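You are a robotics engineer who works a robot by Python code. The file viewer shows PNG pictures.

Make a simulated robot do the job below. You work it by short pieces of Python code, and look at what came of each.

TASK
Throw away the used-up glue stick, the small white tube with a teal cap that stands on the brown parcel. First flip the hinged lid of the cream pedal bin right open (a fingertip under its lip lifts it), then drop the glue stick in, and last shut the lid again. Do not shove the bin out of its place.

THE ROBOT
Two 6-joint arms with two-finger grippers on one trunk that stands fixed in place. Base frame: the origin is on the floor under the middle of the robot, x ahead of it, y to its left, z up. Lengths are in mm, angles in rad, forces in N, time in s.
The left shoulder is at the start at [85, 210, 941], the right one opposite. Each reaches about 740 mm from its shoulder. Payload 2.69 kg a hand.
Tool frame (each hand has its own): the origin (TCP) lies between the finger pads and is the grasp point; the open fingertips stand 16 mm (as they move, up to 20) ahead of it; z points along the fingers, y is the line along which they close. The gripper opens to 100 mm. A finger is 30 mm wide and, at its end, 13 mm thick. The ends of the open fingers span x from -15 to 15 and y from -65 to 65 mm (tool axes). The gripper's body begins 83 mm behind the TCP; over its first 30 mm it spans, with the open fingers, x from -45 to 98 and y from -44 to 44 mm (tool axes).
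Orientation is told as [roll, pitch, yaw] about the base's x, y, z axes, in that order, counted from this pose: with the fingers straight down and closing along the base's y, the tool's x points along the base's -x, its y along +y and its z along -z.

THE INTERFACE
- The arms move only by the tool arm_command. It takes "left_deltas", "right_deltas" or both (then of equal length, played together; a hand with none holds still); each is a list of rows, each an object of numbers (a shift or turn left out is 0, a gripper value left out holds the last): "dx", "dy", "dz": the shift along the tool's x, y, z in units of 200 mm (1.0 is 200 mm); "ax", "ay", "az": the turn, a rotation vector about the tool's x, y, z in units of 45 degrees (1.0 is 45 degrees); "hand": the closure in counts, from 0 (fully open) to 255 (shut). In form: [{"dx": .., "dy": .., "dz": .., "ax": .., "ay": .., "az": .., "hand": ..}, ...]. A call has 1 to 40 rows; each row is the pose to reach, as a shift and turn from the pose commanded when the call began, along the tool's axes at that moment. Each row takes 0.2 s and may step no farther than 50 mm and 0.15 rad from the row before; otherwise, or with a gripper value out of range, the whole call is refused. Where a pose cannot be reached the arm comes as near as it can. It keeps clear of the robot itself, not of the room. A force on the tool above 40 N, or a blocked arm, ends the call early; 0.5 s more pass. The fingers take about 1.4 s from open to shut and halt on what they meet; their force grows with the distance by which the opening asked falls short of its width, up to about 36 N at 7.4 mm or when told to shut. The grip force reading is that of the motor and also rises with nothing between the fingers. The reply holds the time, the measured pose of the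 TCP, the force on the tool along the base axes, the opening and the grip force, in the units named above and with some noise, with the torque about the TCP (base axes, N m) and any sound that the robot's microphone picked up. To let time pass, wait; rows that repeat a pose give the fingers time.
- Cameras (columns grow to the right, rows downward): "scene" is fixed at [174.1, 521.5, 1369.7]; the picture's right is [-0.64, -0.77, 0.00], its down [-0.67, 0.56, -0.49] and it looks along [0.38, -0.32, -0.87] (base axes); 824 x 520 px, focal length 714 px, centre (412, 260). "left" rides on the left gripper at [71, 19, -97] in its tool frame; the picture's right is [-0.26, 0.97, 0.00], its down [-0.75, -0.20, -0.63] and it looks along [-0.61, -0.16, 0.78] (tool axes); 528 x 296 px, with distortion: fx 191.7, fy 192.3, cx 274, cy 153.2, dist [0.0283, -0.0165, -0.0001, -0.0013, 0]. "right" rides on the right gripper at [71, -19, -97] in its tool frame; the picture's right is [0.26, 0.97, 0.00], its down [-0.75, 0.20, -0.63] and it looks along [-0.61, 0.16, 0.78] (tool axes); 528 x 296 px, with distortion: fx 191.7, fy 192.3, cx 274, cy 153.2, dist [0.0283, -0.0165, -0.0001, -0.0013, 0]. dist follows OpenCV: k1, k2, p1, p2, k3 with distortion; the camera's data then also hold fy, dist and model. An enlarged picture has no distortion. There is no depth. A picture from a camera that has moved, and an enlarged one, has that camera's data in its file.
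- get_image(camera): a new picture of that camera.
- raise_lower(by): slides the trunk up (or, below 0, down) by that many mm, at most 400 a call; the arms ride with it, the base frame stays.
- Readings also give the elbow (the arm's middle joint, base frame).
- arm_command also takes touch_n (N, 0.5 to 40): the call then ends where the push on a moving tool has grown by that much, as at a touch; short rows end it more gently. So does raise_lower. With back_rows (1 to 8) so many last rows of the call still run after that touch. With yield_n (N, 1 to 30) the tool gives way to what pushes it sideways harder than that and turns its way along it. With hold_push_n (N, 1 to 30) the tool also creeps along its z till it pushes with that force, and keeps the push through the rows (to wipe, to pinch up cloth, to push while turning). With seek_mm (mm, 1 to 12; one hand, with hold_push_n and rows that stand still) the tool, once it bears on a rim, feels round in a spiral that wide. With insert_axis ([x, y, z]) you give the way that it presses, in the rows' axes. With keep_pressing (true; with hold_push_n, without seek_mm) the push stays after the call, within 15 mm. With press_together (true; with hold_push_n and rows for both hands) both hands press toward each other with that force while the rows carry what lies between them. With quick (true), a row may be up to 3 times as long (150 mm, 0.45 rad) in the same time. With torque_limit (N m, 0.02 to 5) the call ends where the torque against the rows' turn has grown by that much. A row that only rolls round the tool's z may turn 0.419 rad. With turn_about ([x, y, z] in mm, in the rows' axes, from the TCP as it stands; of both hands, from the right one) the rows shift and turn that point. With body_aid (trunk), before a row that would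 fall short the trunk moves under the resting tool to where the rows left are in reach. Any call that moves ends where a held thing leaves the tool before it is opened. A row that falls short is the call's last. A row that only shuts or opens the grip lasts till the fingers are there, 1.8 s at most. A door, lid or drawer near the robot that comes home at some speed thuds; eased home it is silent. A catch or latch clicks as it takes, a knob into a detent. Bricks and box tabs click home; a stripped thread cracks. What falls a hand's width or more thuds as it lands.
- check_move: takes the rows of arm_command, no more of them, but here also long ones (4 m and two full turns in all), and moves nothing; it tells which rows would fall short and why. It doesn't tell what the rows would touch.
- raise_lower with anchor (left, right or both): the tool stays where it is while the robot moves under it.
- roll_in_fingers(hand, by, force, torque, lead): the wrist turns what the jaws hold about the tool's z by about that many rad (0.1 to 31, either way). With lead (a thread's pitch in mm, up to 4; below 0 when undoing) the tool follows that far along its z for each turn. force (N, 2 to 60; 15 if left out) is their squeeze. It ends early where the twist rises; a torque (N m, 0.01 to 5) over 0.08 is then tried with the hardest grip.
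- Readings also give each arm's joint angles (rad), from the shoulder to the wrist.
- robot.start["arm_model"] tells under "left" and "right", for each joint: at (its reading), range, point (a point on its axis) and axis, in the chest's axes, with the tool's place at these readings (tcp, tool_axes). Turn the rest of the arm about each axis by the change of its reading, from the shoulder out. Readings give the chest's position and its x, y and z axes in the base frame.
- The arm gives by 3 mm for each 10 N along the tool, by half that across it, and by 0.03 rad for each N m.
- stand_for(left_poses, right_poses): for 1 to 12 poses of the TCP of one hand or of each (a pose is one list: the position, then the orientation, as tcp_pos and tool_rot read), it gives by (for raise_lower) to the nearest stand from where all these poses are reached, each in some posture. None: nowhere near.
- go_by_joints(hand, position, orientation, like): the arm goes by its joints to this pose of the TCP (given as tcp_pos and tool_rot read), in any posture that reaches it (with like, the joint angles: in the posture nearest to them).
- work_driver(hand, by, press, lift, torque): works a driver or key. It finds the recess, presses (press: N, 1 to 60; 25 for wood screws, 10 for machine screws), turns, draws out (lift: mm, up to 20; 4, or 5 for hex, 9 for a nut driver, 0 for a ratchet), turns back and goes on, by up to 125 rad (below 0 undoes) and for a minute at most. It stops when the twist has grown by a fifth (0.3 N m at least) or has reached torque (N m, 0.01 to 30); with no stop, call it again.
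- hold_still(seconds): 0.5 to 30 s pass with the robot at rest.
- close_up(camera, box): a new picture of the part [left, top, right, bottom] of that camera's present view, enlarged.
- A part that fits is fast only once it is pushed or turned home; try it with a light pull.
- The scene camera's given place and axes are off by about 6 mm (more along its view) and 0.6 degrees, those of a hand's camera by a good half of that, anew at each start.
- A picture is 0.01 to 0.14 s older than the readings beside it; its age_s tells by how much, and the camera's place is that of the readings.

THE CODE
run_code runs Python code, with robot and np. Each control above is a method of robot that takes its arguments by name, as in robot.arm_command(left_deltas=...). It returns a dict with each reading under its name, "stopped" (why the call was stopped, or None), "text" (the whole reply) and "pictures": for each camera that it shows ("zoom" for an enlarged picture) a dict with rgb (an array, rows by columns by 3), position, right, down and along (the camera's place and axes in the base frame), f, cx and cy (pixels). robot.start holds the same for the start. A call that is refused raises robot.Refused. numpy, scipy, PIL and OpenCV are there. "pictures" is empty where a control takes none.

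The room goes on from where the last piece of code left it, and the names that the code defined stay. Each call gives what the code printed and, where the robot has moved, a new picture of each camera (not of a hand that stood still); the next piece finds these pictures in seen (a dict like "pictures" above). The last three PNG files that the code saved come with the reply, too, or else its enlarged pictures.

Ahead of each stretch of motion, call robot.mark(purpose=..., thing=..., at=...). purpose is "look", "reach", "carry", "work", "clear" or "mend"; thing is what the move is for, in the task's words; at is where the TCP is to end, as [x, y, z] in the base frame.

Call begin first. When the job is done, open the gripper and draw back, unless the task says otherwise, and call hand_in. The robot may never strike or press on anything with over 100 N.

Request:
begin()

```text
The code runs in /workdir/runs/start0.
time: 0.0
left_tcp_pos: [561.1, 210.8, 654.8]
left_tool_rot: [0.0, -0.001, -0.001]
left_wrist_force: [0.8, 0.0, -0.4]
left_moment: [-0.02, -0.03, -0.01]
left_width: 100.0
left_grip_force: 0.1
left_joint angles: [0.929, 0.119, 0.0, 1.126, 0.208, -2.011, 0.237]
left_elbow: [328.7, 205.1, 785.0]
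right_tcp_pos: [525.9, 58.5, 813.5]
right_tool_rot: [0.001, 0.002, 0.001]
right_wrist_force: [-0.1, -0.7, 0.1]
right_moment: [-0.02, 0.0, -0.04]
right_width: 99.8
right_grip_force: 0.1
right_joint angles: [1.555, -0.08, 0.0, 0.585, -2.838, 2.011, -2.613]
right_elbow: [354.1, -100.2, 943.4]
trunk travel left (down, up): [-491.0, 449.0]
chest position: [1.3, 0.5, 933.3]
chest axes: [[1.0, 0.0, -0.0002], [0.0, 1.0, -0.0001], [0.0002, 0.0001, 1.0]]
at 0 s; pictures: scene, right, left
```

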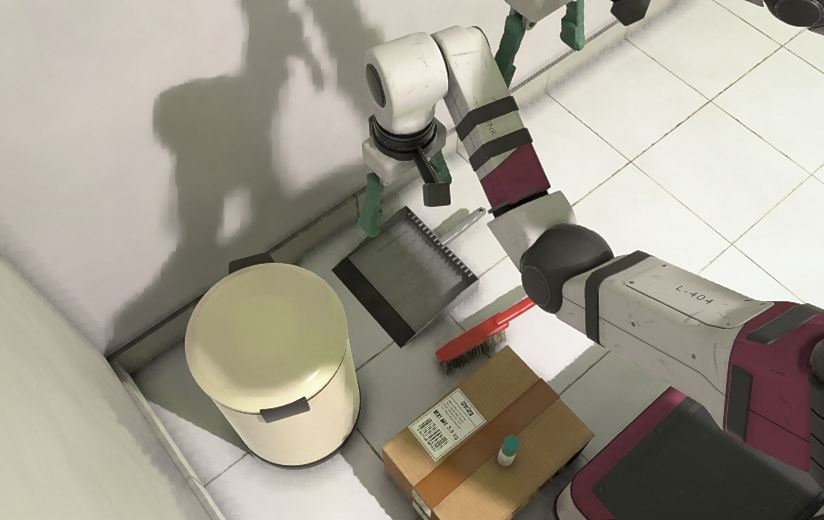

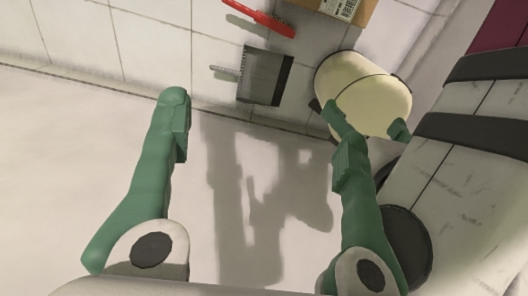

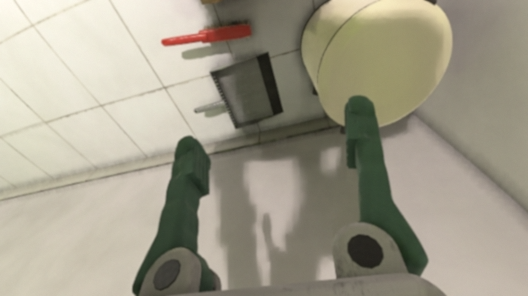

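```python
import json
print(robot.start.keys())
for k,v in robot.start['pictures'].items():
    print(k,{a:b for a,b in v.items() if a!='rgb'})
print(robot.start['arm_model'])
from PIL import Image
S0=robot.start['pictures']
z1=robot.close_up(camera='scene',box=[160,230,400,480])
z2=robot.close_up(camera='scene',box=[370,330,620,520])
print({a:b for a,b in z1['pictures']['zoom'].items() if a!='rgb'}, z1['pictures']['zoom']['rgb'].shape)
z3=robot.close_up(camera='left',box=[280,0,470,150])
```

```text
dict_keys(['stopped', 'text', 'time', 'left_tcp_pos', 'left_tool_rot', 'left_wrist_force', 'left_moment', 'left_width', 'left_grip_force', 'left_joint angles', 'left_elbow', 'right_tcp_pos', 'right_tool_rot', 'right_wrist_force', 'right_moment', 'right_width', 'right_grip_force', 'right_joint angles', 'right_elbow', 'trunk travel left (down, up)', 'chest position', 'chest axes', 'pictures', 'arm_model'])
scene {'position': array([ 174.1,  521.5, 1369.7]), 'right': array([-0.6437, -0.7653,  0.    ]), 'down': array([-0.667 ,  0.561 , -0.4903]), 'along': array([ 0.3752, -0.3156, -0.8716]), 'f': 714.3, 'cx': 412.0, 'cy': 260.0, 'age_s': 0.02}
right {'position': array([455. ,  37.8, 910.4]), 'right': array([-0.2571,  0.9664,  0.0027]), 'down': array([0.7533, 0.1987, 0.627 ]), 'along': array([ 0.6053,  0.1633, -0.779 ]), 'f': 191.7, 'cx': 274.0, 'cy': 153.2, 'fy': 192.3, 'dist': array([ 0.0283, -0.0165, -0.0001, -0.0013,  0.    ]), 'model': 'radial', 'age_s': 0.023}
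left {'position': array([490.9, 232. , 752.2]), 'right': array([ 2.596e-01,  9.657e-01, -1.000e-04]), 'down': array([ 0.7499, -0.2014,  0.6301]), 'along': array([ 0.6085, -0.1636, -0.7765]), 'f': 191.7, 'cx': 274.0, 'cy': 153.2, 'fy': 192.3, 'dist': array([ 0.0283, -0.0165, -0.0001, -0.0013,  0.    ]), 'model': 'radial', 'age_s': 0.036}
{'left': {'at': [0.92799, 0.11798, 0.0, 1.12626, 0.20752, -2.0101, 0.23684], 'range': [[-1.15192, 2.96706], [-0.40143, 2.56563], [0.0, 0.0], [0.03491, 2.51327], [-2.86234, 2.86234], [-2.00713, 2.00713], [-3.00197, 3.00197]], 'point': [[69.8, 147.9, 0.1], [85.0, 209.9, 7.4], [152.9, 210.0, -45.8], [328.0, 203.8, -148.9], [406.7, 190.6, -141.3], [560.8, 211.8, -73.2], [560.8, 211.8, -128.2]], 'axis': [[0.0001, -0.9553, -0.2956], [0.5993, -0.2366, 0.7648], [0.0, 0.0, 0.0], [-0.1449, -0.9716, -0.1871], [-0.8796, 0.2131, -0.4254], [-0.2352, -0.972, -0.0006], [-0.0003, -0.0005, 1.0]], 'slides': [False, False, False, False, False, False, False], 'tcp': [560.9, 211.9, -278.2], 'tool_axes': [[-1.0, 0.0005, -0.0003], [0.0005, 1.0, 0.0005], [0.0003, 0.0005, -1.0]]}, 'right': {'at': [1.55456, -0.08098, 0.0, 0.58469, -2.83878, 2.00992, -2.61363], 'range': [[-1.15192, 2.96706], [-0.40143, 2.56563], [0.0, 0.0], [0.03491, 2.51327], [-2.86234, 2.86234], [-2.00713, 2.00713], [-3.00197, 3.00197]], 'point': [[69.8, -148.1, 0.1], [88.8, -206.8, 17.9], [168.9, -176.5, 7.2], [356.2, -97.8, 8.5], [428.9, -64.9, 16.6], [525.5, 57.1, 84.6], [525.4, 57.2, 29.6]], 'axis': [[-0.0001, -0.9554, 0.2954], [-0.016, -0.2954, -0.9552], [0.0, 0.0, 0.0], [0.3717, -0.8887, 0.2686], [0.7828, 0.4555, 0.4238], [-0.5036, 0.8639, 0.0017], [-0.0021, 0.0007, -1.0]], 'slides': [False, False, False, False, False, False, False], 'tcp': [525.1, 57.3, -120.4], 'tool_axes': [[-1.0, 0.0002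, 0.0021], [0.0002, 1.0, 0.0007], [-0.0021, 0.0007, -1.0]]}}
{'position': array([ 174.1,  521.5, 1369.7]), 'right': array([-0.6437, -0.7653,  0.    ]), 'down': array([-0.667 ,  0.561 , -0.4903]), 'along': array([ 0.3752, -0.3156, -0.8716]), 'f': 1485.8, 'cx': 686.6, 'cy': 62.4, 'age_s': 0.02} (520, 824, 3)
at 0 s; pictures: 002_zoom.png, 003_zoom.png, 004_zoom.png
```

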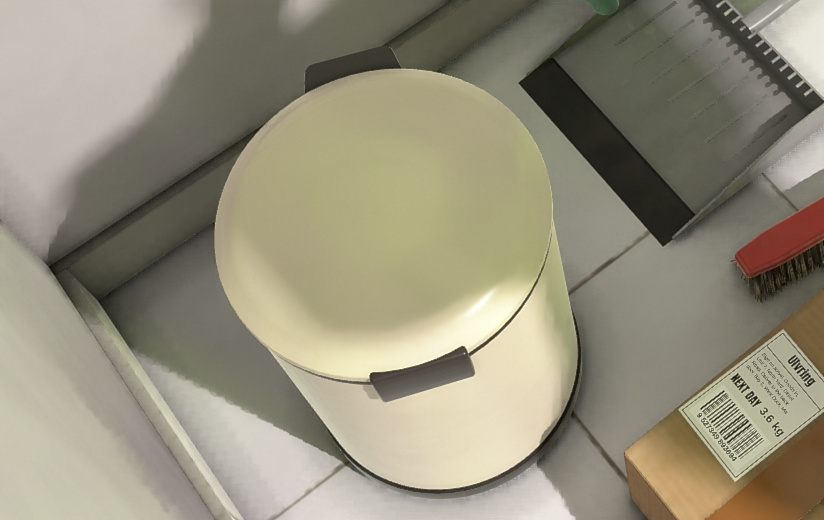

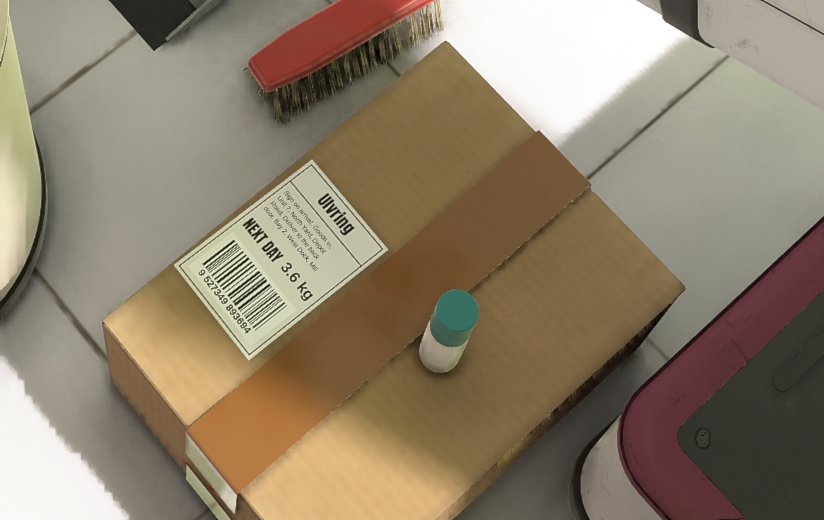

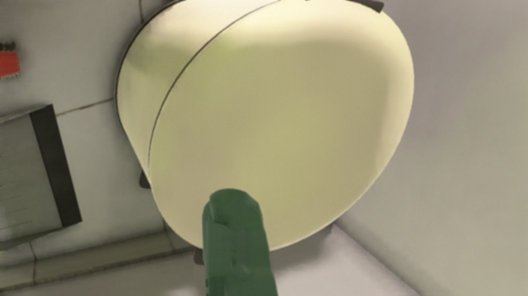

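```python
Z={}
def zoom(cam,box,name):
    r=robot.close_up(camera=cam,box=box)
    Z[name]=r['pictures']['zoom']
    return Z[name]
Z['s_bin']=z1['pictures']['zoom'];Z['s_par']=z2['pictures']['zoom'];Z['l_bin']=z3['pictures']['zoom']
zoom('right',[295,35,425,150],'r_bin')
zoom('right',[270,0,400,60],'r_par')
zoom('scene',[240,380,330,440],'s_lip')
for k in Z: print(k,{a:b for a,b in Z[k].items() if a in('f','cx','cy','fy')})
```

```text
s_bin {'f': 1485.8, 'cx': 686.6, 'cy': 62.4}
s_par {'f': 1955.0, 'cx': 184.8, 'cy': -191.6}
l_bin {'f': 378.9, 'cx': 63.6, 'cy': 302.3}
r_bin {'f': 499.3, 'cx': 41.6, 'cy': 304.2}
r_par {'f': 785.1, 'cx': 15.9, 'cy': 645.9}
s_lip {'f': 6191.0, 'cx': 1512.7, 'cy': -1040.0}
at 0 s; pictures: 005_zoom.png, 006_zoom.png, 007_zoom.png
```

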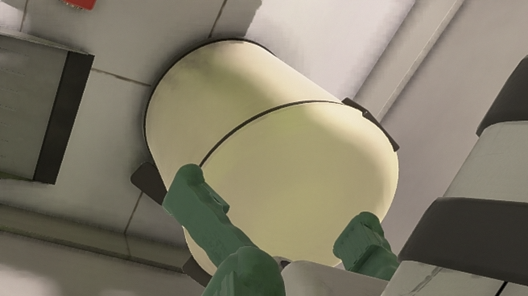

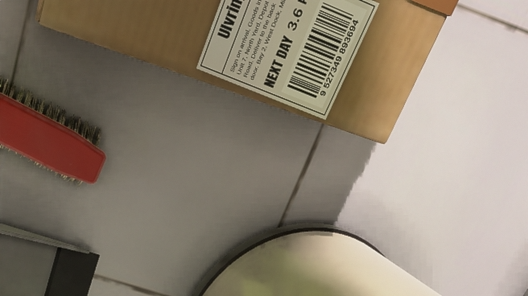

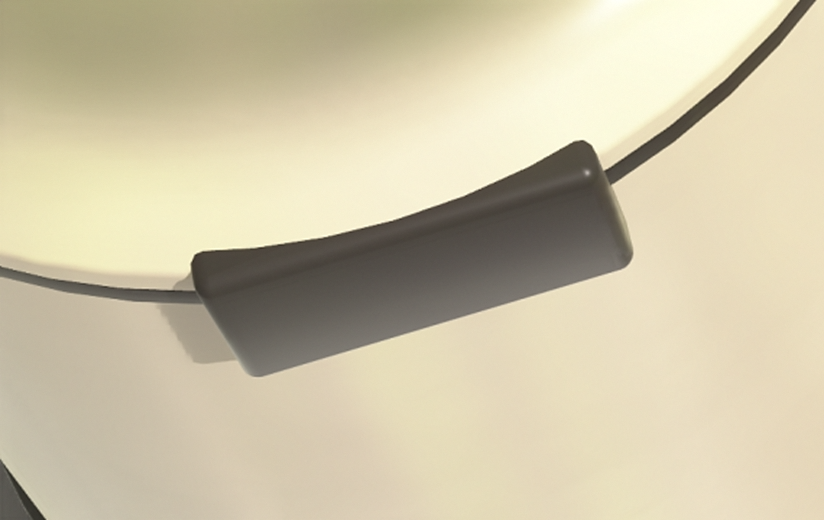

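```python
import cv2
def ray(p,u,v):
    if 'dist' in p and p.get('dist') is not None:
        K=np.array([[p['f'],0,p['cx']],[0,p.get('fy',p['f']),p['cy']],[0,0,1]])
        x,y=cv2.undistortPoints(np.array([[[u,v]]],float),K,np.array(p['dist']))[0,0]
    else:
        x=(u-p['cx'])/p['f'];y=(v-p['cy'])/p.get('fy',p['f'])
    d=x*np.array(p['right'])+y*np.array(p['down'])+np.array(p['along'])
    return np.array(p['position'],float),d/np.linalg.norm(d)
def onz(p,u,v,z):
    o,d=ray(p,u,v);return o+d*(z-o[2])/d[2]
def tri(*obs):
    A=np.zeros((3,3));b=np.zeros(3);rs=[]
    for p,u,v in obs:
        o,d=ray(p,u,v);M=np.eye(3)-np.outer(d,d);A+=M;b+=M@o;rs.append((o,M))
    X=np.linalg.solve(A,b)
    return X.round(1),[round(float(np.linalg.norm(M@(X-o))),1) for o,M in rs]
def proj(p,X):
    X=np.atleast_2d(X)-np.array(p['position'])
    c=np.stack([X@p['right'],X@p['down'],X@p['along']],1)
    if p.get('dist') is not None:
        K=np.array([[p['f'],0,p['cx']],[0,p.get('fy',p['f']),p['cy']],[0,0,1]])
        return cv2.projectPoints(c.astype(float),np.zeros(3),np.zeros(3),K,np.array(p['dist']))[0][:,0]
    return np.stack([p['cx']+p['f']*c[:,0]/c[:,2],p['cy']+p.get('fy',p['f'])*c[:,1]/c[:,2]],1)
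print('parcel corner',tri((Z['s_par'],104,322),(Z['r_par'],386,143)))
print('label corner',tri((Z['s_par'],175,265),(Z['r_par'],325,119)))
print('label corner',tri((Z['s_par'],313,160),(Z['r_par'],196,68)))
print('parcel corner',tri((Z['s_par'],446,41),(Z['r_par'],39,23)))
print('hinge',tri((Z['s_lip'],630,262),(Z['r_bin'],346,98)))
print('hinge',tri((Z['s_lip'],200,285),(Z['r_bin'],399,148)))
for uv in [(108,357),(125,370),(330,235),(620,40),(225,515)]:
    print(uv,onz(S0['scene'],*uv,0).round())
zoom('scene',[215,235,295,285],'s_lip2')
zoom('right',[300,85,360,150],'r_lip')
zoom('left',[315,90,385,150],'l_lip')
```

```text
parcel corner (array([453.7, 355.3, 146. ]), [2.6, 2.6])
label corner (array([452.1, 298.2, 147.1]), [2.1, 2.1])
label corner (array([448. , 184.3, 144.6]), [2.2, 2.2])
parcel corner (array([453.5,  57.5, 138.6]), [1.8, 1.8])
hinge (array([532.3, 425.8, 308.9]), [2.6, 2.6])
hinge (array([558.6, 487.4, 357.4]), [1.9, 1.9])
(108, 357) [990. 647.   0.]
(125, 370) [942. 635.   0.]
(330, 235) [931. 125.   0.]
(620, 40) [ 921. -830.    0.]
(225, 515) [574. 633.   0.]
at 0 s; pictures: 008_zoom.png, 009_zoom.png, 010_zoom.png
```

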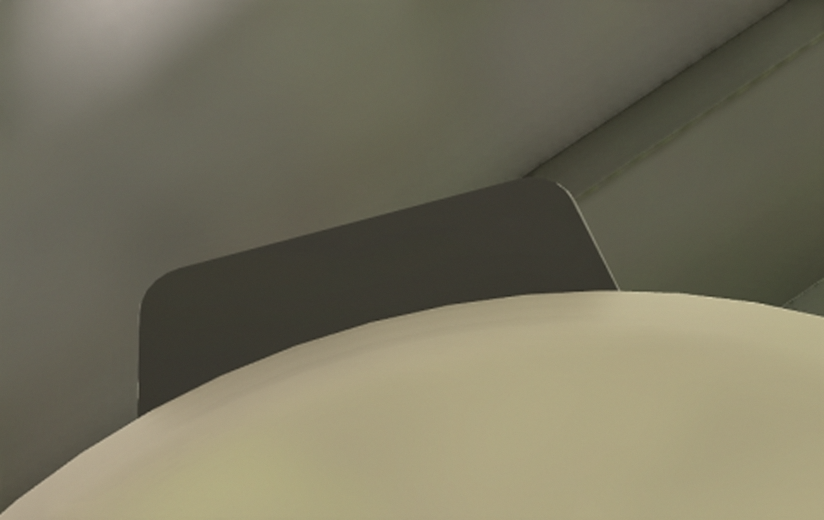

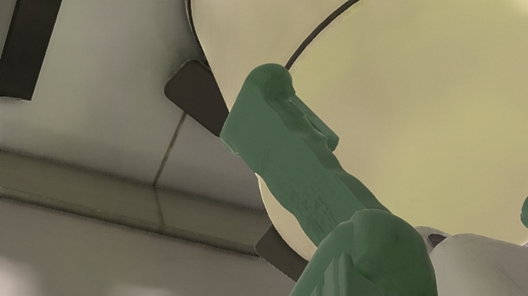

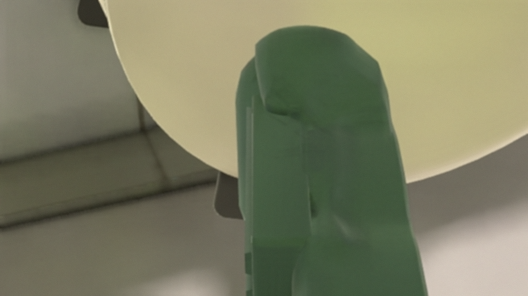

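```python
print('lip corner',tri((Z['s_lip2'],558,180),(Z['r_lip'],254,249),(Z['l_lip'],215,215)))
print('lip corner',tri((Z['s_lip2'],558,180),(Z['r_lip'],254,249)),tri((Z['s_lip2'],558,180),(Z['l_lip'],215,215)))
print('pedal',tri((Z['r_lip'],164,90),(Z['l_lip'],79,20)))
for z in (335,345,355):
    print(z,[onz(Z['s_lip2'],*uv,z).round(1) for uv in [(138,415),(143,290),(185,265),(530,177),(565,188),(620,290)]])
    print('  hinge',[onz(Z['s_lip'],*uv,z).round(1) for uv in [(195,255),(205,292),(595,172),(585,142)]])
# circle fit
def circ(P):
    P=np.array(P)[:,:2];A=np.c_[2*P,np.ones(len(P))];s=np.linalg.lstsq(A,(P**2).sum(1),rcond=None)[0]
    r=np.sqrt(s[2]+s[0]**2+s[1]**2);return s[:2].round(1),round(r,1),np.abs(np.linalg.norm(P-s[:2],axis=1)-r).max().round(1)
lid=[(215,240),(232,170),(305,93),(400,68),(480,91),(535,150),(553,215),(530,295),(480,345),(340,381),(280,355),(235,305)]
for z in (330,345,360): print(z,circ([onz(Z['s_bin'],*uv,z) for uv in lid]))
base=[(345,455),(400,487),(450,493),(510,475),(560,430),(581,365)]
print('base',circ([onz(Z['s_bin'],*uv,5) for uv in base]))
zoom('left',[390,0,470,45],'l_h')
zoom('right',[380,60,425,100],'r_h')
zoom('scene',[480,420,540,480],'s_g')
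```

```text
lip corner (array([779.4, 321.9, 354.1]), [5.3, 0.5, 4.8])
lip corner (array([778.6, 322.8, 350.8]), [2.8, 2.8]) (array([778.6, 321.9, 354.8]), [5.1, 5.1])
pedal (array([792.8, 296.3,  65.4]), [3.1, 3.1])
335 [array([791.9, 395.9, 335. ]), array([810.7, 382.8, 335. ]), array([810.3, 375.1, 335. ]), array([788. , 323.2, 335. ]), array([782.7, 320. , 335. ]), array([761.3, 324. , 335. ])]
  hinge [array([569.9, 483.9, 335. ]), array([563.4, 486.3, 335. ]), array([537.7, 422.8, 335. ]), array([543.2, 420.9, 335. ])]
345 [array([785.9, 397.1, 345. ]), array([804.6, 384.1, 345. ]), array([804.1, 376.5, 345. ]), array([782.1, 325.1, 345. ]), array([776.8, 321.9, 345. ]), array([755.6, 325.9, 345. ])]
  hinge [array([566.1, 484.3, 345. ]), array([559.7, 486.6, 345. ]), array([534.2, 423.7, 345. ]), array([539.6, 421.9, 345. ])]
355 [array([780. , 398.3, 355. ]), array([798.4, 385.4, 355. ]), array([798. , 377.9, 355. ]), array([776.2, 327. , 355. ]), array([770.9, 323.9, 355. ]), array([749.9, 327.8, 355. ])]
  hinge [array([562.3, 484.7, 355. ]), array([555.9, 487. , 355. ]), array([530.7, 424.7, 355. ]), array([536.1, 422.9, 355. ])]
330 (array([666.3, 406.6]), np.float64(127.5), np.float64(3.0))
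345 (array([659.2, 408.3]), np.float64(125.7), np.float64(3.0))
360 (array([652.1, 409.9]), np.float64(123.8), np.float64(3.0))
base (array([659.3, 407. ]), np.float64(125.9), np.float64(1.2))
at 0 s; pictures: 011_zoom.png, 012_zoom.png, 013_zoom.png
```

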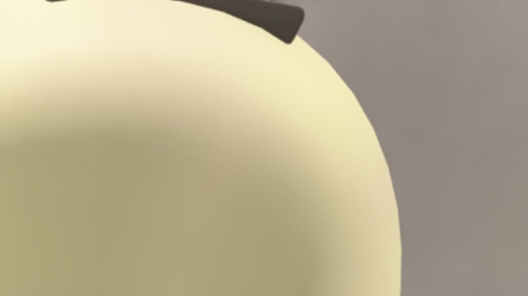

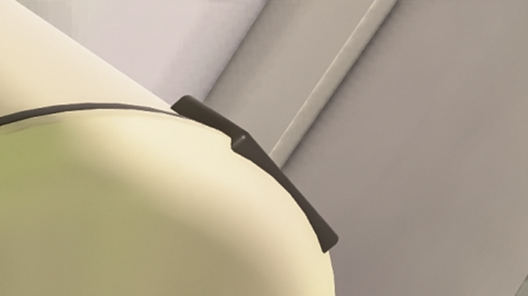

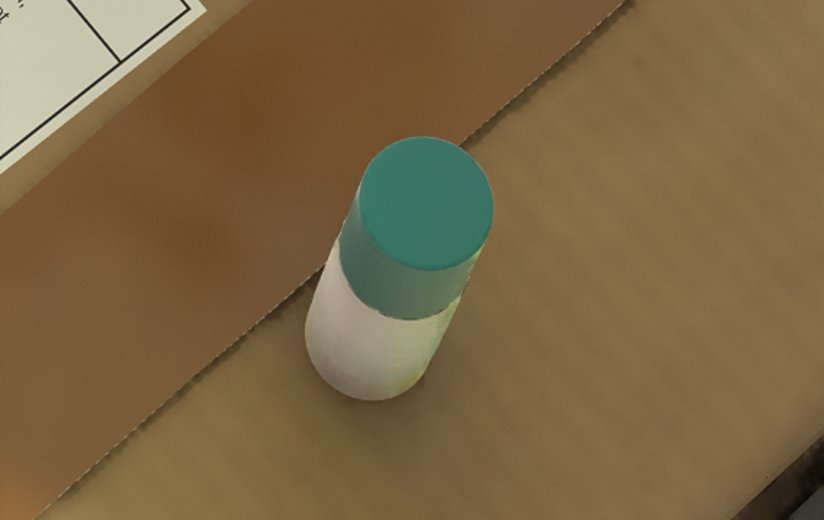

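```python
from scipy.spatial.transform import Rotation as Rot
from scipy.optimize import least_squares, minimize
AM=robot.start['arm_model']
def fk(q,side='left',chest=np.array([1.3,0.5,933.3]),pts=False):
    m=AM[side];R=np.eye(3);t=np.zeros(3);P=[]
    for i in range(7):
        a=np.array(m['axis'][i]);p=np.array(m['point'][i])
        P.append(R@p+t+chest)
        if np.linalg.norm(a)<.5: continue
        Ri=Rot.from_rotvec(a/np.linalg.norm(a)*(q[i]-m['at'][i])).as_matrix()
        t=t+R@(p-Ri@p);R=R@Ri
    pos=R@np.array(m['tcp'])+t+chest;Rt=R@np.array(m['tool_axes']).T
    return (pos,Rt,np.array(P)) if pts else (pos,Rt)
R0=np.diag([-1.,1,-1])
def rpy2R(r): return Rot.from_euler('xyz',r).as_matrix()@R0
def R2rpy(R): return Rot.from_matrix(R@R0.T).as_euler('xyz')
IDX=[0,1,3,4,5,6]
def ik(pos,R,q0,cz,side='left'):
    rg=np.array(AM[side]['range'])[IDX];ch=np.array([1.3,.5,cz])
    def f(x):
        q=np.zeros(7);q[IDX]=x;p,Rt=fk(q,side,ch)
        return np.r_[p-pos,200*Rot.from_matrix(Rt@R.T).as_rotvec()]
    s=least_squares(f,np.clip(np.array(q0)[IDX],rg[:,0]+1e-4,rg[:,1]-1e-4),bounds=(rg[:,0],rg[:,1]))
    q=np.zeros(7);q[IDX]=s.x
    return q,np.linalg.norm(s.fun)
for e in (0.035,0.1,0.2,0.3,0.4,0.5,0.6):
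    best=max(((fk([a,b,0,e,0,0,0],pts=True)[2][5][0],a,b) for a in np.arange(1.1,1.8,.02) for b in np.arange(-.3,.4,.03)))
    print(e,np.round(best,2),fk([best[1],best[2],0,e,0,0,0],pts=True)[2][[1,3,5]].round().tolist())
b=onz(Z['s_g'],368,337,144);print('glue base',b)
for z in (220,230,240,250): print(z,onz(Z['s_g'],426,203,z).round(1), np.linalg.norm(onz(Z['s_g'],359,200,z)-onz(Z['s_g'],494,206,z)))
print('parcel',[onz(Z['s_par'],*uv,144).round() for uv in [(104,322),(446,41),(685,290)]])
zoom('scene',[330,100,480,250],'s_hand')
zoom('scene',[470,0,660,100],'s_rhand')
```

```text
0.035 [6.1694e+02 1.5600e+00 1.8000e-01] [[90.0, 207.0, 951.0], [376.0, 167.0, 965.0], [617.0, 200.0, 952.0]]
0.1 [6.1812e+02 1.5200e+00 1.8000e-01] [[90.0, 207.0, 951.0], [377.0, 171.0, 953.0], [618.0, 202.0, 946.0]]
0.2 [6.1888e+02 1.4800e+00 1.8000e-01] [[90.0, 208.0, 950.0], [377.0, 174.0, 941.0], [619.0, 202.0, 948.0]]
0.3 [6.1831e+02 1.4400e+00 1.8000e-01] [[90.0, 208.0, 949.0], [377.0, 178.0, 930.0], [618.0, 202.0, 949.0]]
0.4 [6.164e+02 1.400e+00 1.800e-01] [[90.0, 208.0, 948.0], [376.0, 181.0, 918.0], [616.0, 202.0, 951.0]]
0.5 [6.1317e+02 1.3600e+00 1.8000e-01] [[90.0, 208.0, 948.0], [375.0, 185.0, 906.0], [613.0, 202.0, 953.0]]
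0.6 [6.0862e+02 1.3200e+00 1.8000e-01] [[89.0, 208.0, 947.0], [373.0, 189.0, 895.0], [609.0, 203.0, 955.0]]
glue base [302.6918789  206.65415049 144.        ]
220 [305.7 200.8 220. ] 25.08192231400834
230 [304.5 203.6 230. ] 24.863761730255995
240 [303.4 206.4 240. ] 24.645601146503573
250 [302.3 209.1 250. ] 24.427440562751226
parcel [array([452., 354., 144.]), array([451.,  59., 144.]), array([231.,  61., 144.])]
at 0 s; pictures: 014_zoom.png, 015_zoom.png
```

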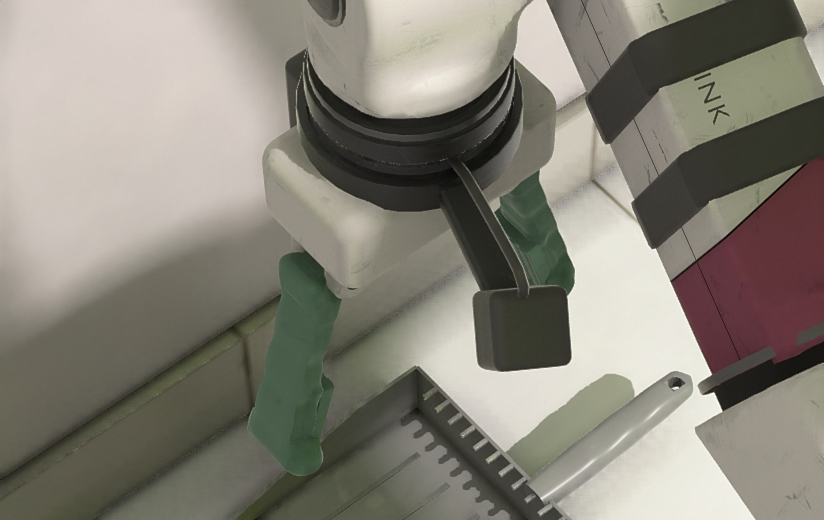

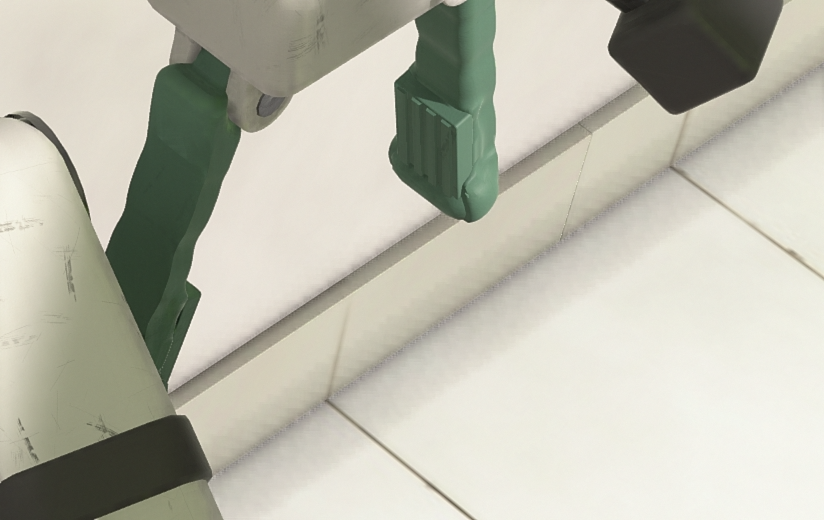

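```python
def toolcam(p,pos,rpy):
    R=rpy2R(rpy);q=dict(p)
    q['position']=R.T@(np.array(p['position'])-pos)
    for k in('right','down','along'): q[k]=R.T@np.array(p[k])
    return q
zl=zoom('left',[110,80,450,296],'l_f')
tc=toolcam(zl,np.array(robot.start['left_tcp_pos']),robot.start['left_tool_rot'])
def ortho(p,o,e1,e2,n1,n2,s):
    a,b=np.meshgrid(np.arange(n1)/s,np.arange(n2)/s)
    X=np.array(o)+a.reshape(-1,1)*np.array(e1)+b.reshape(-1,1)*np.array(e2)
    uv=proj(p,X).reshape(n2,n1,2).astype(np.float32)
    return cv2.remap(p['rgb'],uv[...,0],uv[...,1],cv2.INTER_CUBIC)
im=ortho(tc,[13,-80,30],[0,1,0],[0,0,-1],800,650,5)
for y in range(-80,81,10): cv2.line(im,((y+80)*5,0),((y+80)*5,650),(255,255,0) if y%50==0 else (120,120,255),1)
for z in range(30,-101,-10): cv2.line(im,(0,(30-z)*5),(800,(30-z)*5),(255,255,0) if z%50==0 else (120,120,255),1)
Image.fromarray(im).save('f.png')
C=np.array([659.3,407.5,0]);
def ring(r,z,c=None,n=120):
    c=C if c is None else c
    a=np.linspace(0,2*np.pi,n);return np.c_[c[0]+r*np.cos(a),c[1]+r*np.sin(a),np.full(n,z)]
def draw(p,curves,name,s=1):
    im=cv2.resize(p['rgb'],None,fx=s,fy=s,interpolation=cv2.INTER_CUBIC).copy()
    cols=[(255,0,0),(0,0,255),(0,200,0),(255,0,255),(0,255,255),(255,128,0)]
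    for i,c in enumerate(curves):
        uv=(proj(p,np.array(c,float))+.5)*s-.5
        cv2.polylines(im,[np.round(uv*8).astype(np.int32)],False,cols[i%6],1,cv2.LINE_AA,3)
    Image.fromarray(im).save(name)
cv=[ring(125,345),ring(125,5),ring(105,368)]
draw(Z['l_bin'],cv,'a.png',2);draw(Z['r_bin'],cv,'b.png',2)
```

```text
at 0 s; pictures: f.png, a.png, b.png
```

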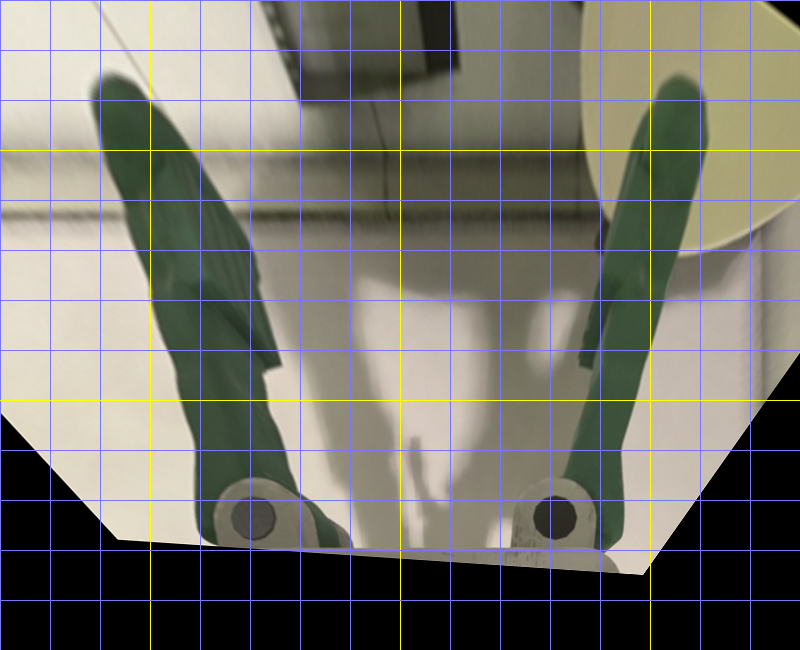

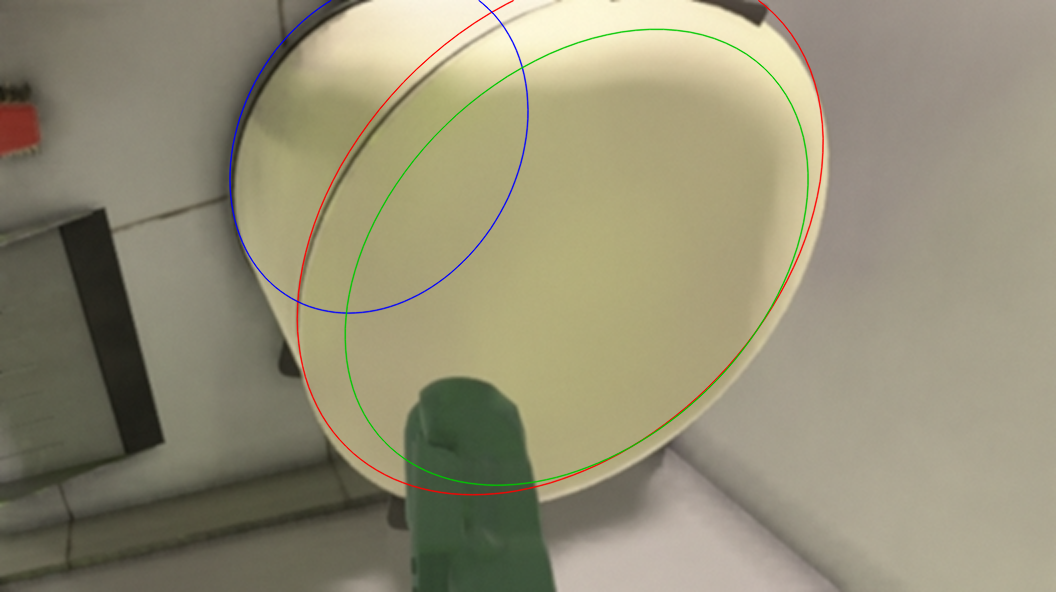

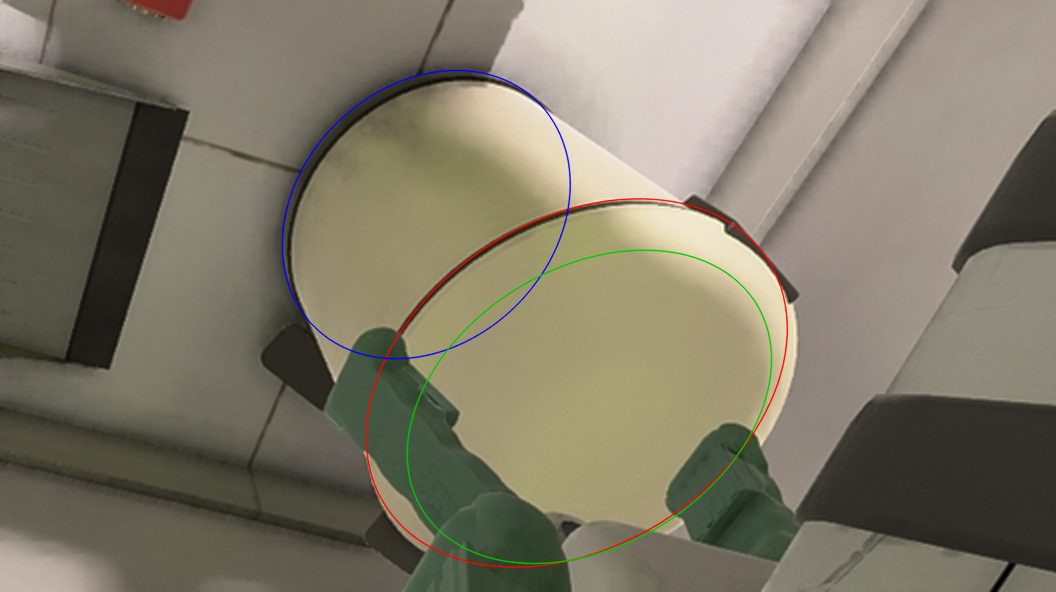

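```python
from scipy.ndimage import map_coordinates, gaussian_filter
def darkline(p,r,z,angs,w=10):
    g=gaussian_filter(p['rgb'].astype(float).mean(2),0.7);out=[]
    for a in np.radians(angs):
        P=np.array([[C[0]+r*np.cos(b),C[1]+r*np.sin(b),z] for b in (a,a+.01)])
        uv=proj(p,P);t=uv[1]-uv[0];t/=np.linalg.norm(t);n=np.array([-t[1],t[0]])
        s=np.arange(-w,w,.1);xy=uv[0]+s[:,None]*n
        v=map_coordinates(g,[xy[:,1],xy[:,0]],order=3,mode='nearest');out.append(xy[v.argmin()])
    return np.array(out)
gap={'s_bin':darkline(Z['s_bin'],124,345,[125,132,183,190,200,210,220,230],6),
     'l_bin':darkline(Z['l_bin'],123,348,range(210,290,10),7),
     'r_bin':darkline(Z['r_bin'],123,346,range(190,270,10),6)}
sil={'s_bin':[(215,240),(232,170),(305,93),(400,68),(480,91),(535,150),(235,305)],
     'l_bin':[(414,82),(405,41),(400,140),(372,187),(330,225),(280,248),(185,243),(165,222)],
     'r_bin':[(398,168),(394,195),(384,218),(185,238),(198,263)]}
def draw_pts(p,pts,name,s=2):
    im=cv2.resize(p['rgb'],None,fx=s,fy=s,interpolation=cv2.INTER_CUBIC).copy()
    for u,v in pts: cv2.circle(im,(int((u+.5)*s),int((v+.5)*s)),2,(255,0,0),-1)
    Image.fromarray(im).save(name)
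# snap silhouettes
def snap(p,pts,cen,w=4):
    g=p['rgb'].astype(float);out=[]
    for q in pts:
        q=np.array(q,float);n=q-cen;n/=np.linalg.norm(n);s=np.arange(-w,w,.1);xy=q+s[:,None]*n
        v=np.stack([map_coordinates(gaussian_filter(g[...,k],.8),[xy[:,1],xy[:,0]],order=3) for k in range(3)],1)
        out.append(xy[np.linalg.norm(np.gradient(v,axis=0),axis=1).argmax()])
    return np.array(out)
for k in sil: sil[k]=snap(Z[k],sil[k],proj(Z[k],[659,407,350])[0])
for k in gap: draw_pts(Z[k],np.r_[gap[k],sil[k]],k+'.png',2 if k!='s_bin' else 1)
```

```text
at 0 s; pictures: s_bin.png, l_bin.png, r_bin.png
```

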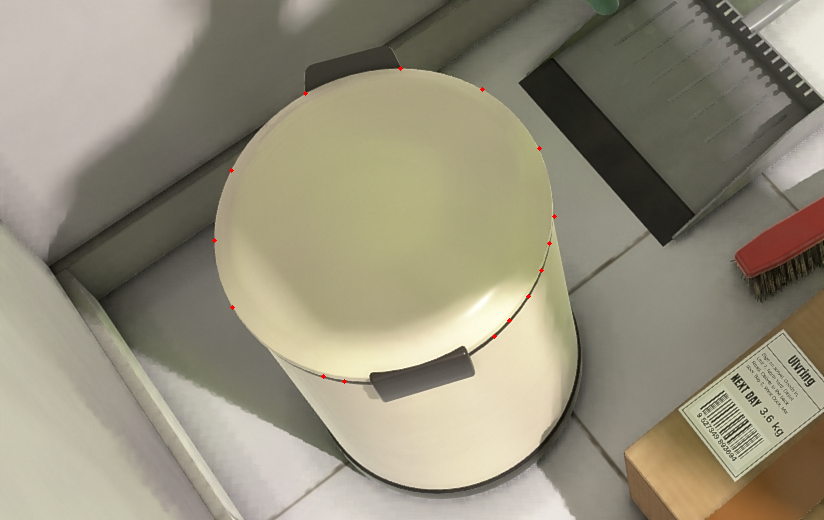

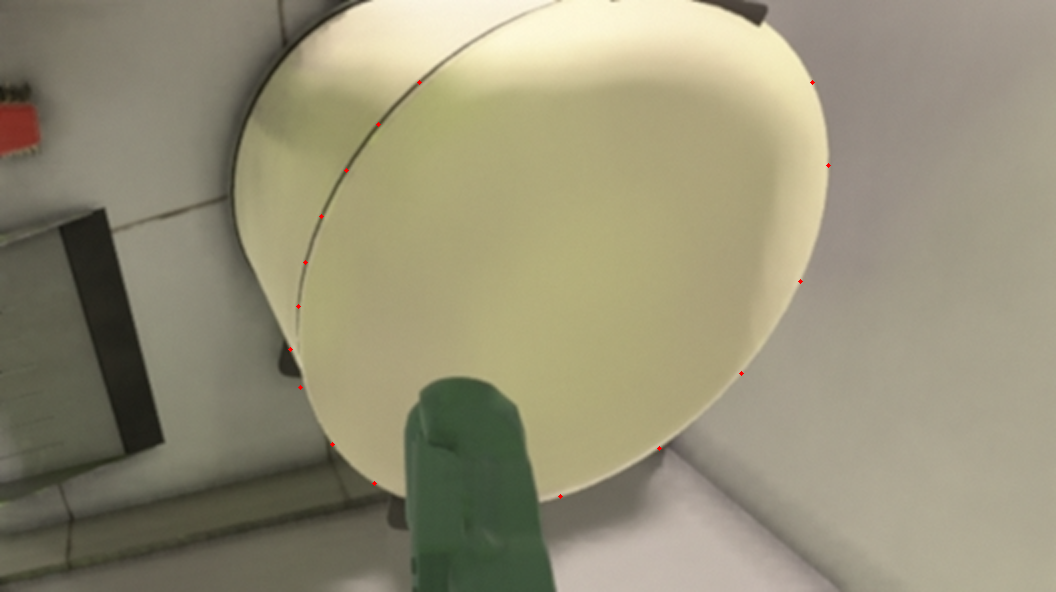

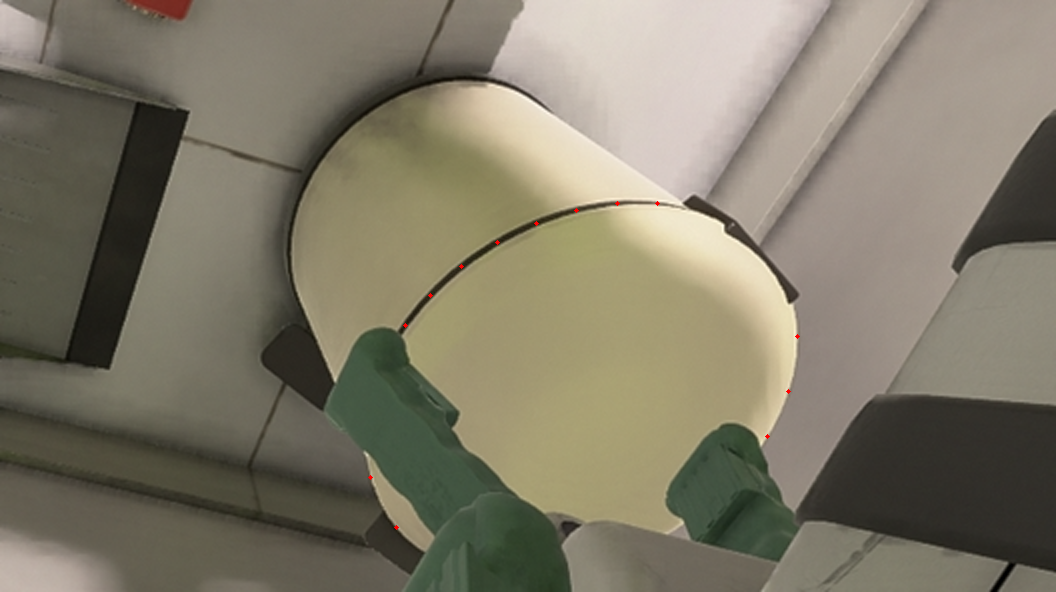

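```python
gap['l_bin']=gap['l_bin'][:6];gap['s_bin']=gap['s_bin'][:-1]
def corr(p,e):
    q=dict(p);A=np.stack([p['right'],p['down'],p['along']],1)
    q['position']=np.array(p['position'])+A@e[:3]
    B=A@Rot.from_rotvec(e[3:]).as_matrix()
    q['right'],q['down'],q['along']=B.T;return q
PTS=[[('s_par',104,322),('r_par',386,143)],[('s_par',175,265),('r_par',325,119)],[('s_par',313,160),('r_par',196,68)],
     [('s_lip2',558,180),('r_lip',254,249),('l_lip',215,215)],
     [('s_bin',520,80),('r_bin',55,184),('l_bin',82,221)],[('s_bin',665,246),('r_bin',94,56),('l_bin',52,104)]]
baseP={'s_bin':base[1:],'l_bin':[(116,88),(122,60),(140,27),(165,5)],'r_bin':[(143,125),(152,90),(180,57),(225,38),(255,42)]}
def res(x,full=False):
    E={'s':x[0:6],'l':x[6:12],'r':x[12:18]};cx,cy,R,zg,zs,Rb=x[18:24]
    cam={k:corr(Z[k],E[k[0]]) for k in Z};r=[]
    r+=list(E['s']/np.array([4,4,6,.007,.007,.007]));
    for k in 'lr': r+=list(E[k]/np.array([2,2,3,.005,.005,.005]))
    for D,z,RR,s in((gap,zg,R,.7),(sil,zs,R,1.),(baseP,6,Rb,2.5)):
        for k in D:
            for uv in D[k]: r.append((np.linalg.norm(onz(cam[k],*uv,z)[:2]-[cx,cy])-RR)/s)
    Xs=x[24:].reshape(-1,3)
    for X,ob in zip(Xs,PTS):
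        for k,u,v in ob:
            o,d=ray(cam[k],u,v);r+=list(np.cross(d,X-o)/1.2)
    return (cam,np.array(r)) if full else np.array(r)
x0=np.r_[np.zeros(18),659,407,124,345,355,125,np.concatenate([tri(*[(Z[k],u,v) for k,u,v in ob])[0] for ob in PTS])]
s=least_squares(res,x0,x_scale='jac');np.set_printoptions(suppress=True,precision=3,linewidth=160)
print(s.x[:18].reshape(3,6));print(s.x[18:24]);print(s.x[24:].reshape(-1,3));print(np.sqrt(np.mean(s.fun**2)))
print(np.sqrt(np.diag(np.linalg.inv(s.jac.T@s.jac)))[18:36])
cam,_=res(s.x,True);BA=s.x.copy()
zl_=s.x[24+11]
print([onz(cam['s_lip2'],*uv,zl_).round(1) for uv in [(138,415),(143,290),(185,265),(530,177),(565,188),(620,290)]])
print('hinge top',tri((cam['s_lip'],200,287),(cam['r_h'],338,241),(cam['l_h'],305,10)),tri((cam['s_lip'],630,262),(cam['r_h'],187,95)),tri((cam['s_lip'],585,142),(cam['r_h'],232,150)))
print(onz(cam['s_g'],368,337,145))
```

```text
[[ 1.54  -0.456 -3.64   0.004 -0.004  0.003]
 [-0.882 -1.15   0.332  0.001  0.     0.003]
 [ 0.506  1.31   1.741 -0.002 -0.006 -0.005]]
[667.363 408.413 125.983 336.08  348.212 125.988]
[[460.391 353.97  137.616]
 [458.723 296.35  139.427]
 [454.422 181.547 137.931]
 [787.08  321.739 347.366]
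 [871.507 171.291  -4.969]
 [632.711 172.178 -15.152]]
0.37805023718531033
[2.695 2.454 0.863 3.816 3.786 2.08  2.739 2.714 5.979 2.71  2.561 6.105 2.697 2.408 6.606 3.631 2.452 4.556]
[array([793.2, 397.4, 347.4]), array([811.9, 384.3, 347.4]), array([811.5, 376.7, 347.4]), array([789.2, 325.1, 347.4]), array([783.9, 321.9, 347.4]), array([762.5, 326. , 347.4])]
hinge top (array([564.9, 487.6, 351.5]), [0.2, 0.3, 0.5]) (array([538.2, 425.3, 303.8]), [0.3, 0.3]) (array([544.2, 423.2, 352.5]), [0.9, 0.9])
[308.593 207.142 145.   ]
at 0 s; pictures: none, as the robot has not moved
```

```python
def boxedges(lo,hi):
    x0,y0,z0=lo;x1,y1,z1=hi
    return np.array([[x0,y0,z0],[x1,y0,z0],[x1,y1,z0],[x0,y1,z0],[x0,y0,z0],[x0,y0,z1],[x1,y0,z1],[x1,y0,z0],[x1,y0,z1],[x1,y1,z1],[x1,y1,z0],[x1,y1,z1],[x0,y1,z1],[x0,y1,z0],[x0,y1,z1],[x0,y0,z1]],float)
Rl=rpy2R(robot.start['left_tool_rot']);pl=np.array(robot.start['left_tcp_pos'])
draw(cam['s_hand'],[boxedges(a,b)@Rl.T+pl for a,b in [((-25,-44,-125),(25,44,-83)),((-45,-20,-125),(-25,20,-83)),((-15,50,0),(15,63,16)),((60,0,-115),(98,38,-83))]],'a.png')
zoom('right',[330,90,528,296],'r_lh')
Image.fromarray(Z['r_lh']['rgb']).resize((1056,592)).save('b.png')
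```

```text
at 0 s; pictures: a.png, b.png
```

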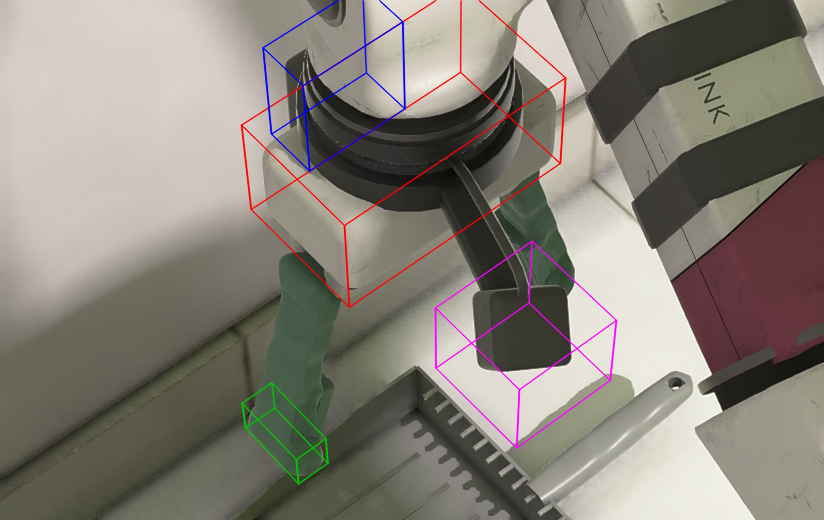

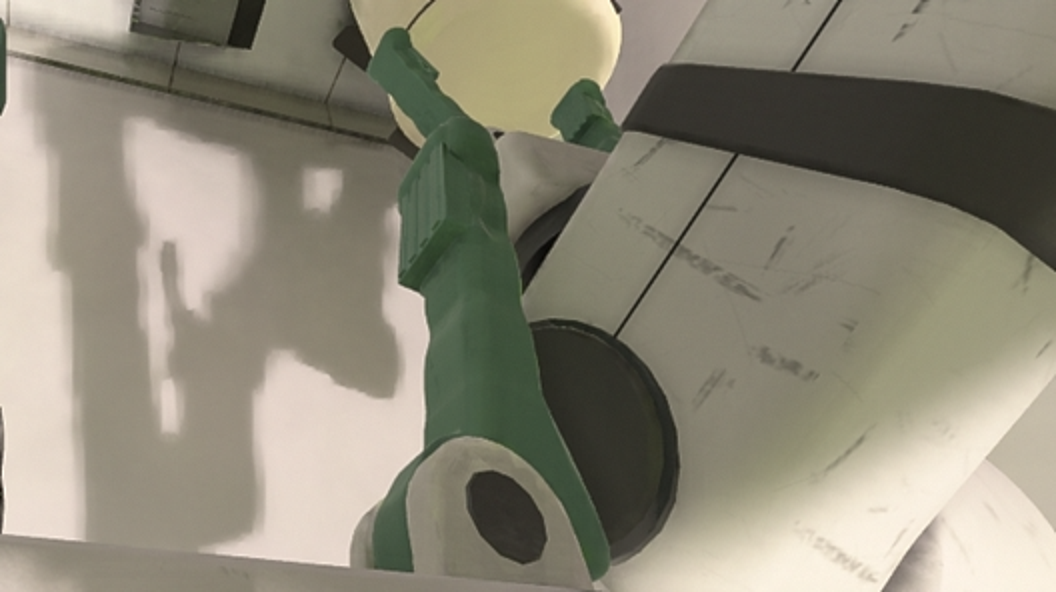

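```python
def boxpts(lo,hi,st=6):
    ax=[np.linspace(a,b,max(2,int((b-a)/st)+1)) for a,b in zip(lo,hi)]
    G=np.stack(np.meshgrid(*ax,indexing='ij'),-1).reshape(-1,3)
    return G[((G==lo)|(G==hi)).any(1)]
def finger(w,sg=1):
    ang=np.arcsin((w/2+6.5-30)/86.2);d=np.array([0,np.sin(ang),np.cos(ang)]);n=np.array([0,np.cos(ang),-np.sin(ang)])
    prof=[(s,o) for s in np.arange(0,86.3,4.31) for o in(-6.5,0,6.5+(3 if s<25 else 0))]+[(86.2+6.5*np.cos(a),6.5*np.sin(a)) for a in np.radians([-60,-30,0,30,60])]
    P=np.array([np.array([x,30,-73])+s*d+o*n for s,o in prof for x in ((-15,15) if o==0 and s<87 else (-13.5,-7,0,7,13.5))])
    P[:,1]*=sg;return P
def cyl(r,z0,z1): return np.concatenate([ring(r,z,[0,0],24) for z in np.arange(z0,z1+1,10)])
BODY=np.r_[boxpts((-23,-44,-122),(23,44,-83)),boxpts((-45,-20,-125),(-23,20,-83)),boxpts((58,0,-115),(98,38,-83),10),cyl(40,-150,-120),cyl(46,-245,-160)]
def hand(w): return np.r_[finger(w,1),finger(w,-1),BODY]
class B: pass
B.C=np.array([665.,408.3,0]);B.R=126.;B.zg=339.;B.zl=348.;B.yaw=np.radians(-23.2);B.ro=147.;B.hu=-122.;B.hz=345.
def binR():
    return Rot.from_euler('z',B.yaw).as_matrix()
def lidT(a):
    # bin-local closed coords -> base, for lid angle a (rad)
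    Ra=Rot.from_rotvec([0,-a,0]).as_matrix();h=np.array([B.hu,0,B.hz])
    return binR()@Ra, B.C+binR()@(h-Ra@h)
def tolid(P,a):
    R,t=lidT(a);return (P-t)@R
def sd_body(P):
    r=np.linalg.norm(P[:,:2]-B.C[:2],axis=1)-B.R;z=P[:,2]-B.zg
    return np.hypot(np.maximum(r,0),np.maximum(z,0))+np.minimum(np.maximum(r,z),0)
def sd_lid(P,a):
    L=tolid(P,a);r=np.hypot(L[:,0],L[:,1]);z=L[:,2]-B.zg
    return np.max([r-B.R,-z,z-38,((r-B.R)+(z-14))/1.414,(0.3*(r-B.R+15)+(z-27))/1.04],axis=0)
def sd_lip2(L): # horizontal signed distance to the lip outline
    return np.max([L[:,0]-B.ro,(np.abs(L[:,1])-33-(B.ro-L[:,0])*.22)/1.02,110-L[:,0]],axis=0)
def sd_lip(P,a):
    L=tolid(P,a);return np.maximum(sd_lip2(L),np.abs(L[:,2]-B.zl)-2)
def Rh(yaw,pit,roll):
    # roll 0: camera below; roll 90: camera on the right; 180 camera on top
    base=np.array([[0,0,1.],[0,1,0],[-1,0,0]])
    return Rot.from_euler('ZYX',np.radians([yaw,pit,-roll])).as_matrix()@base
print(Rh(0,0,90).round(2))
print(tolid(np.array([onz(cam['s_lip2'],*uv,349) for uv in [(138,415),(143,290),(185,265),(530,177),(565,188),(620,290)]]),0).round(1))
Sh=np.array([89,208,457.])
def evalp(yaw,pit,roll,w,reach=525,clr=3,gapz=8):
    R=Rh(yaw,pit,roll);F=finger(w)@R.T;H=hand(w)@R.T
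    tipm=finger(w)[:,2]>-12
    z=B.zl-2-gapz-F[tipm,2].max()
    wz=z-205*R[2,2];rh=np.sqrt(reach**2-(wz-Sh[2])**2) if wz<Sh[2] else reach
    lo,hi=-.4,.3
    for _ in range(14):
        b=(lo+hi)/2;p=np.r_[Sh[:2]+rh*np.array([np.cos(b),np.sin(b)]),wz]+205*R[:,2]
        c=min(sd_body(H+p).min(),sd_lid(H+p,0).min())
        if c>clr: lo=b
        else: hi=b
    return -sd_lip2(tolid(F+p,0)).min(),p
for w in (100,50):
  for roll in (0,30,60,90):
    for pit in (0,10,20):
        best=max(((evalp(y,pit,roll,w)[0],y) for y in range(8,48,2)))
        print(w,roll,pit,np.round(best,1),evalp(best[1],pit,roll,w)[1].round())
```

```text
[[ 0.  0.  1.]
 [-1.  0.  0.]
 [-0. -1.  0.]]
[[121.1  40.3 349. ]
 [143.4  35.7 349. ]
 [146.   28.4 349. ]
 [145.9 -27.6 349. ]
 [142.2 -32.6 349. ]
 [121.1 -37.4 349. ]]
100 0 0 [ 9.2 20. ] [789. 268. 323.]
100 0 10 [11.4 22. ] [791. 270. 321.]
100 0 20 [10.4 20. ] [791. 269. 320.]
100 30 0 [ 8.1 24. ] [789. 270. 348.]
100 30 10 [10.2 22. ] [796. 273. 346.]
100 30 20 [ 6.8 18. ] [795. 269. 344.]
100 60 0 [ 6.7 28. ] [787. 285. 369.]
100 60 10 [ 4.4 28. ] [789. 287. 367.]
100 60 20 [-0.9 20. ] [794. 282. 364.]
100 90 0 [ 0.3 38. ] [769. 303. 382.]
100 90 10 [ 4.1 34. ] [780. 312. 379.]
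100 90 20 [-3.4 24. ] [789. 307. 376.]
50 0 0 [-4.1 26. ] [780. 277. 323.]
50 0 10 [-0.2 28. ] [782. 280. 322.]
50 0 20 [-1.2 28. ] [780. 278. 321.]
50 30 0 [-2.9 30. ] [777. 278. 339.]
50 30 10 [-2. 32.] [777. 280. 337.]
50 30 20 [-3.7 26. ] [784. 277. 336.]
50 60 0 [ 0. 34.] [772. 288. 353.]
50 60 10 [ 1.3 32. ] [780. 291. 351.]
50 60 20 [-4.3 32. ] [776. 289. 349.]
50 90 0 [-2.6 40. ] [761. 298. 363.]
50 90 10 [-3.8 40. ] [764. 301. 361.]
50 90 20 [-2.4 36. ] [769. 306. 358.]
at 0 s; pictures: none, as the robot has not moved
```

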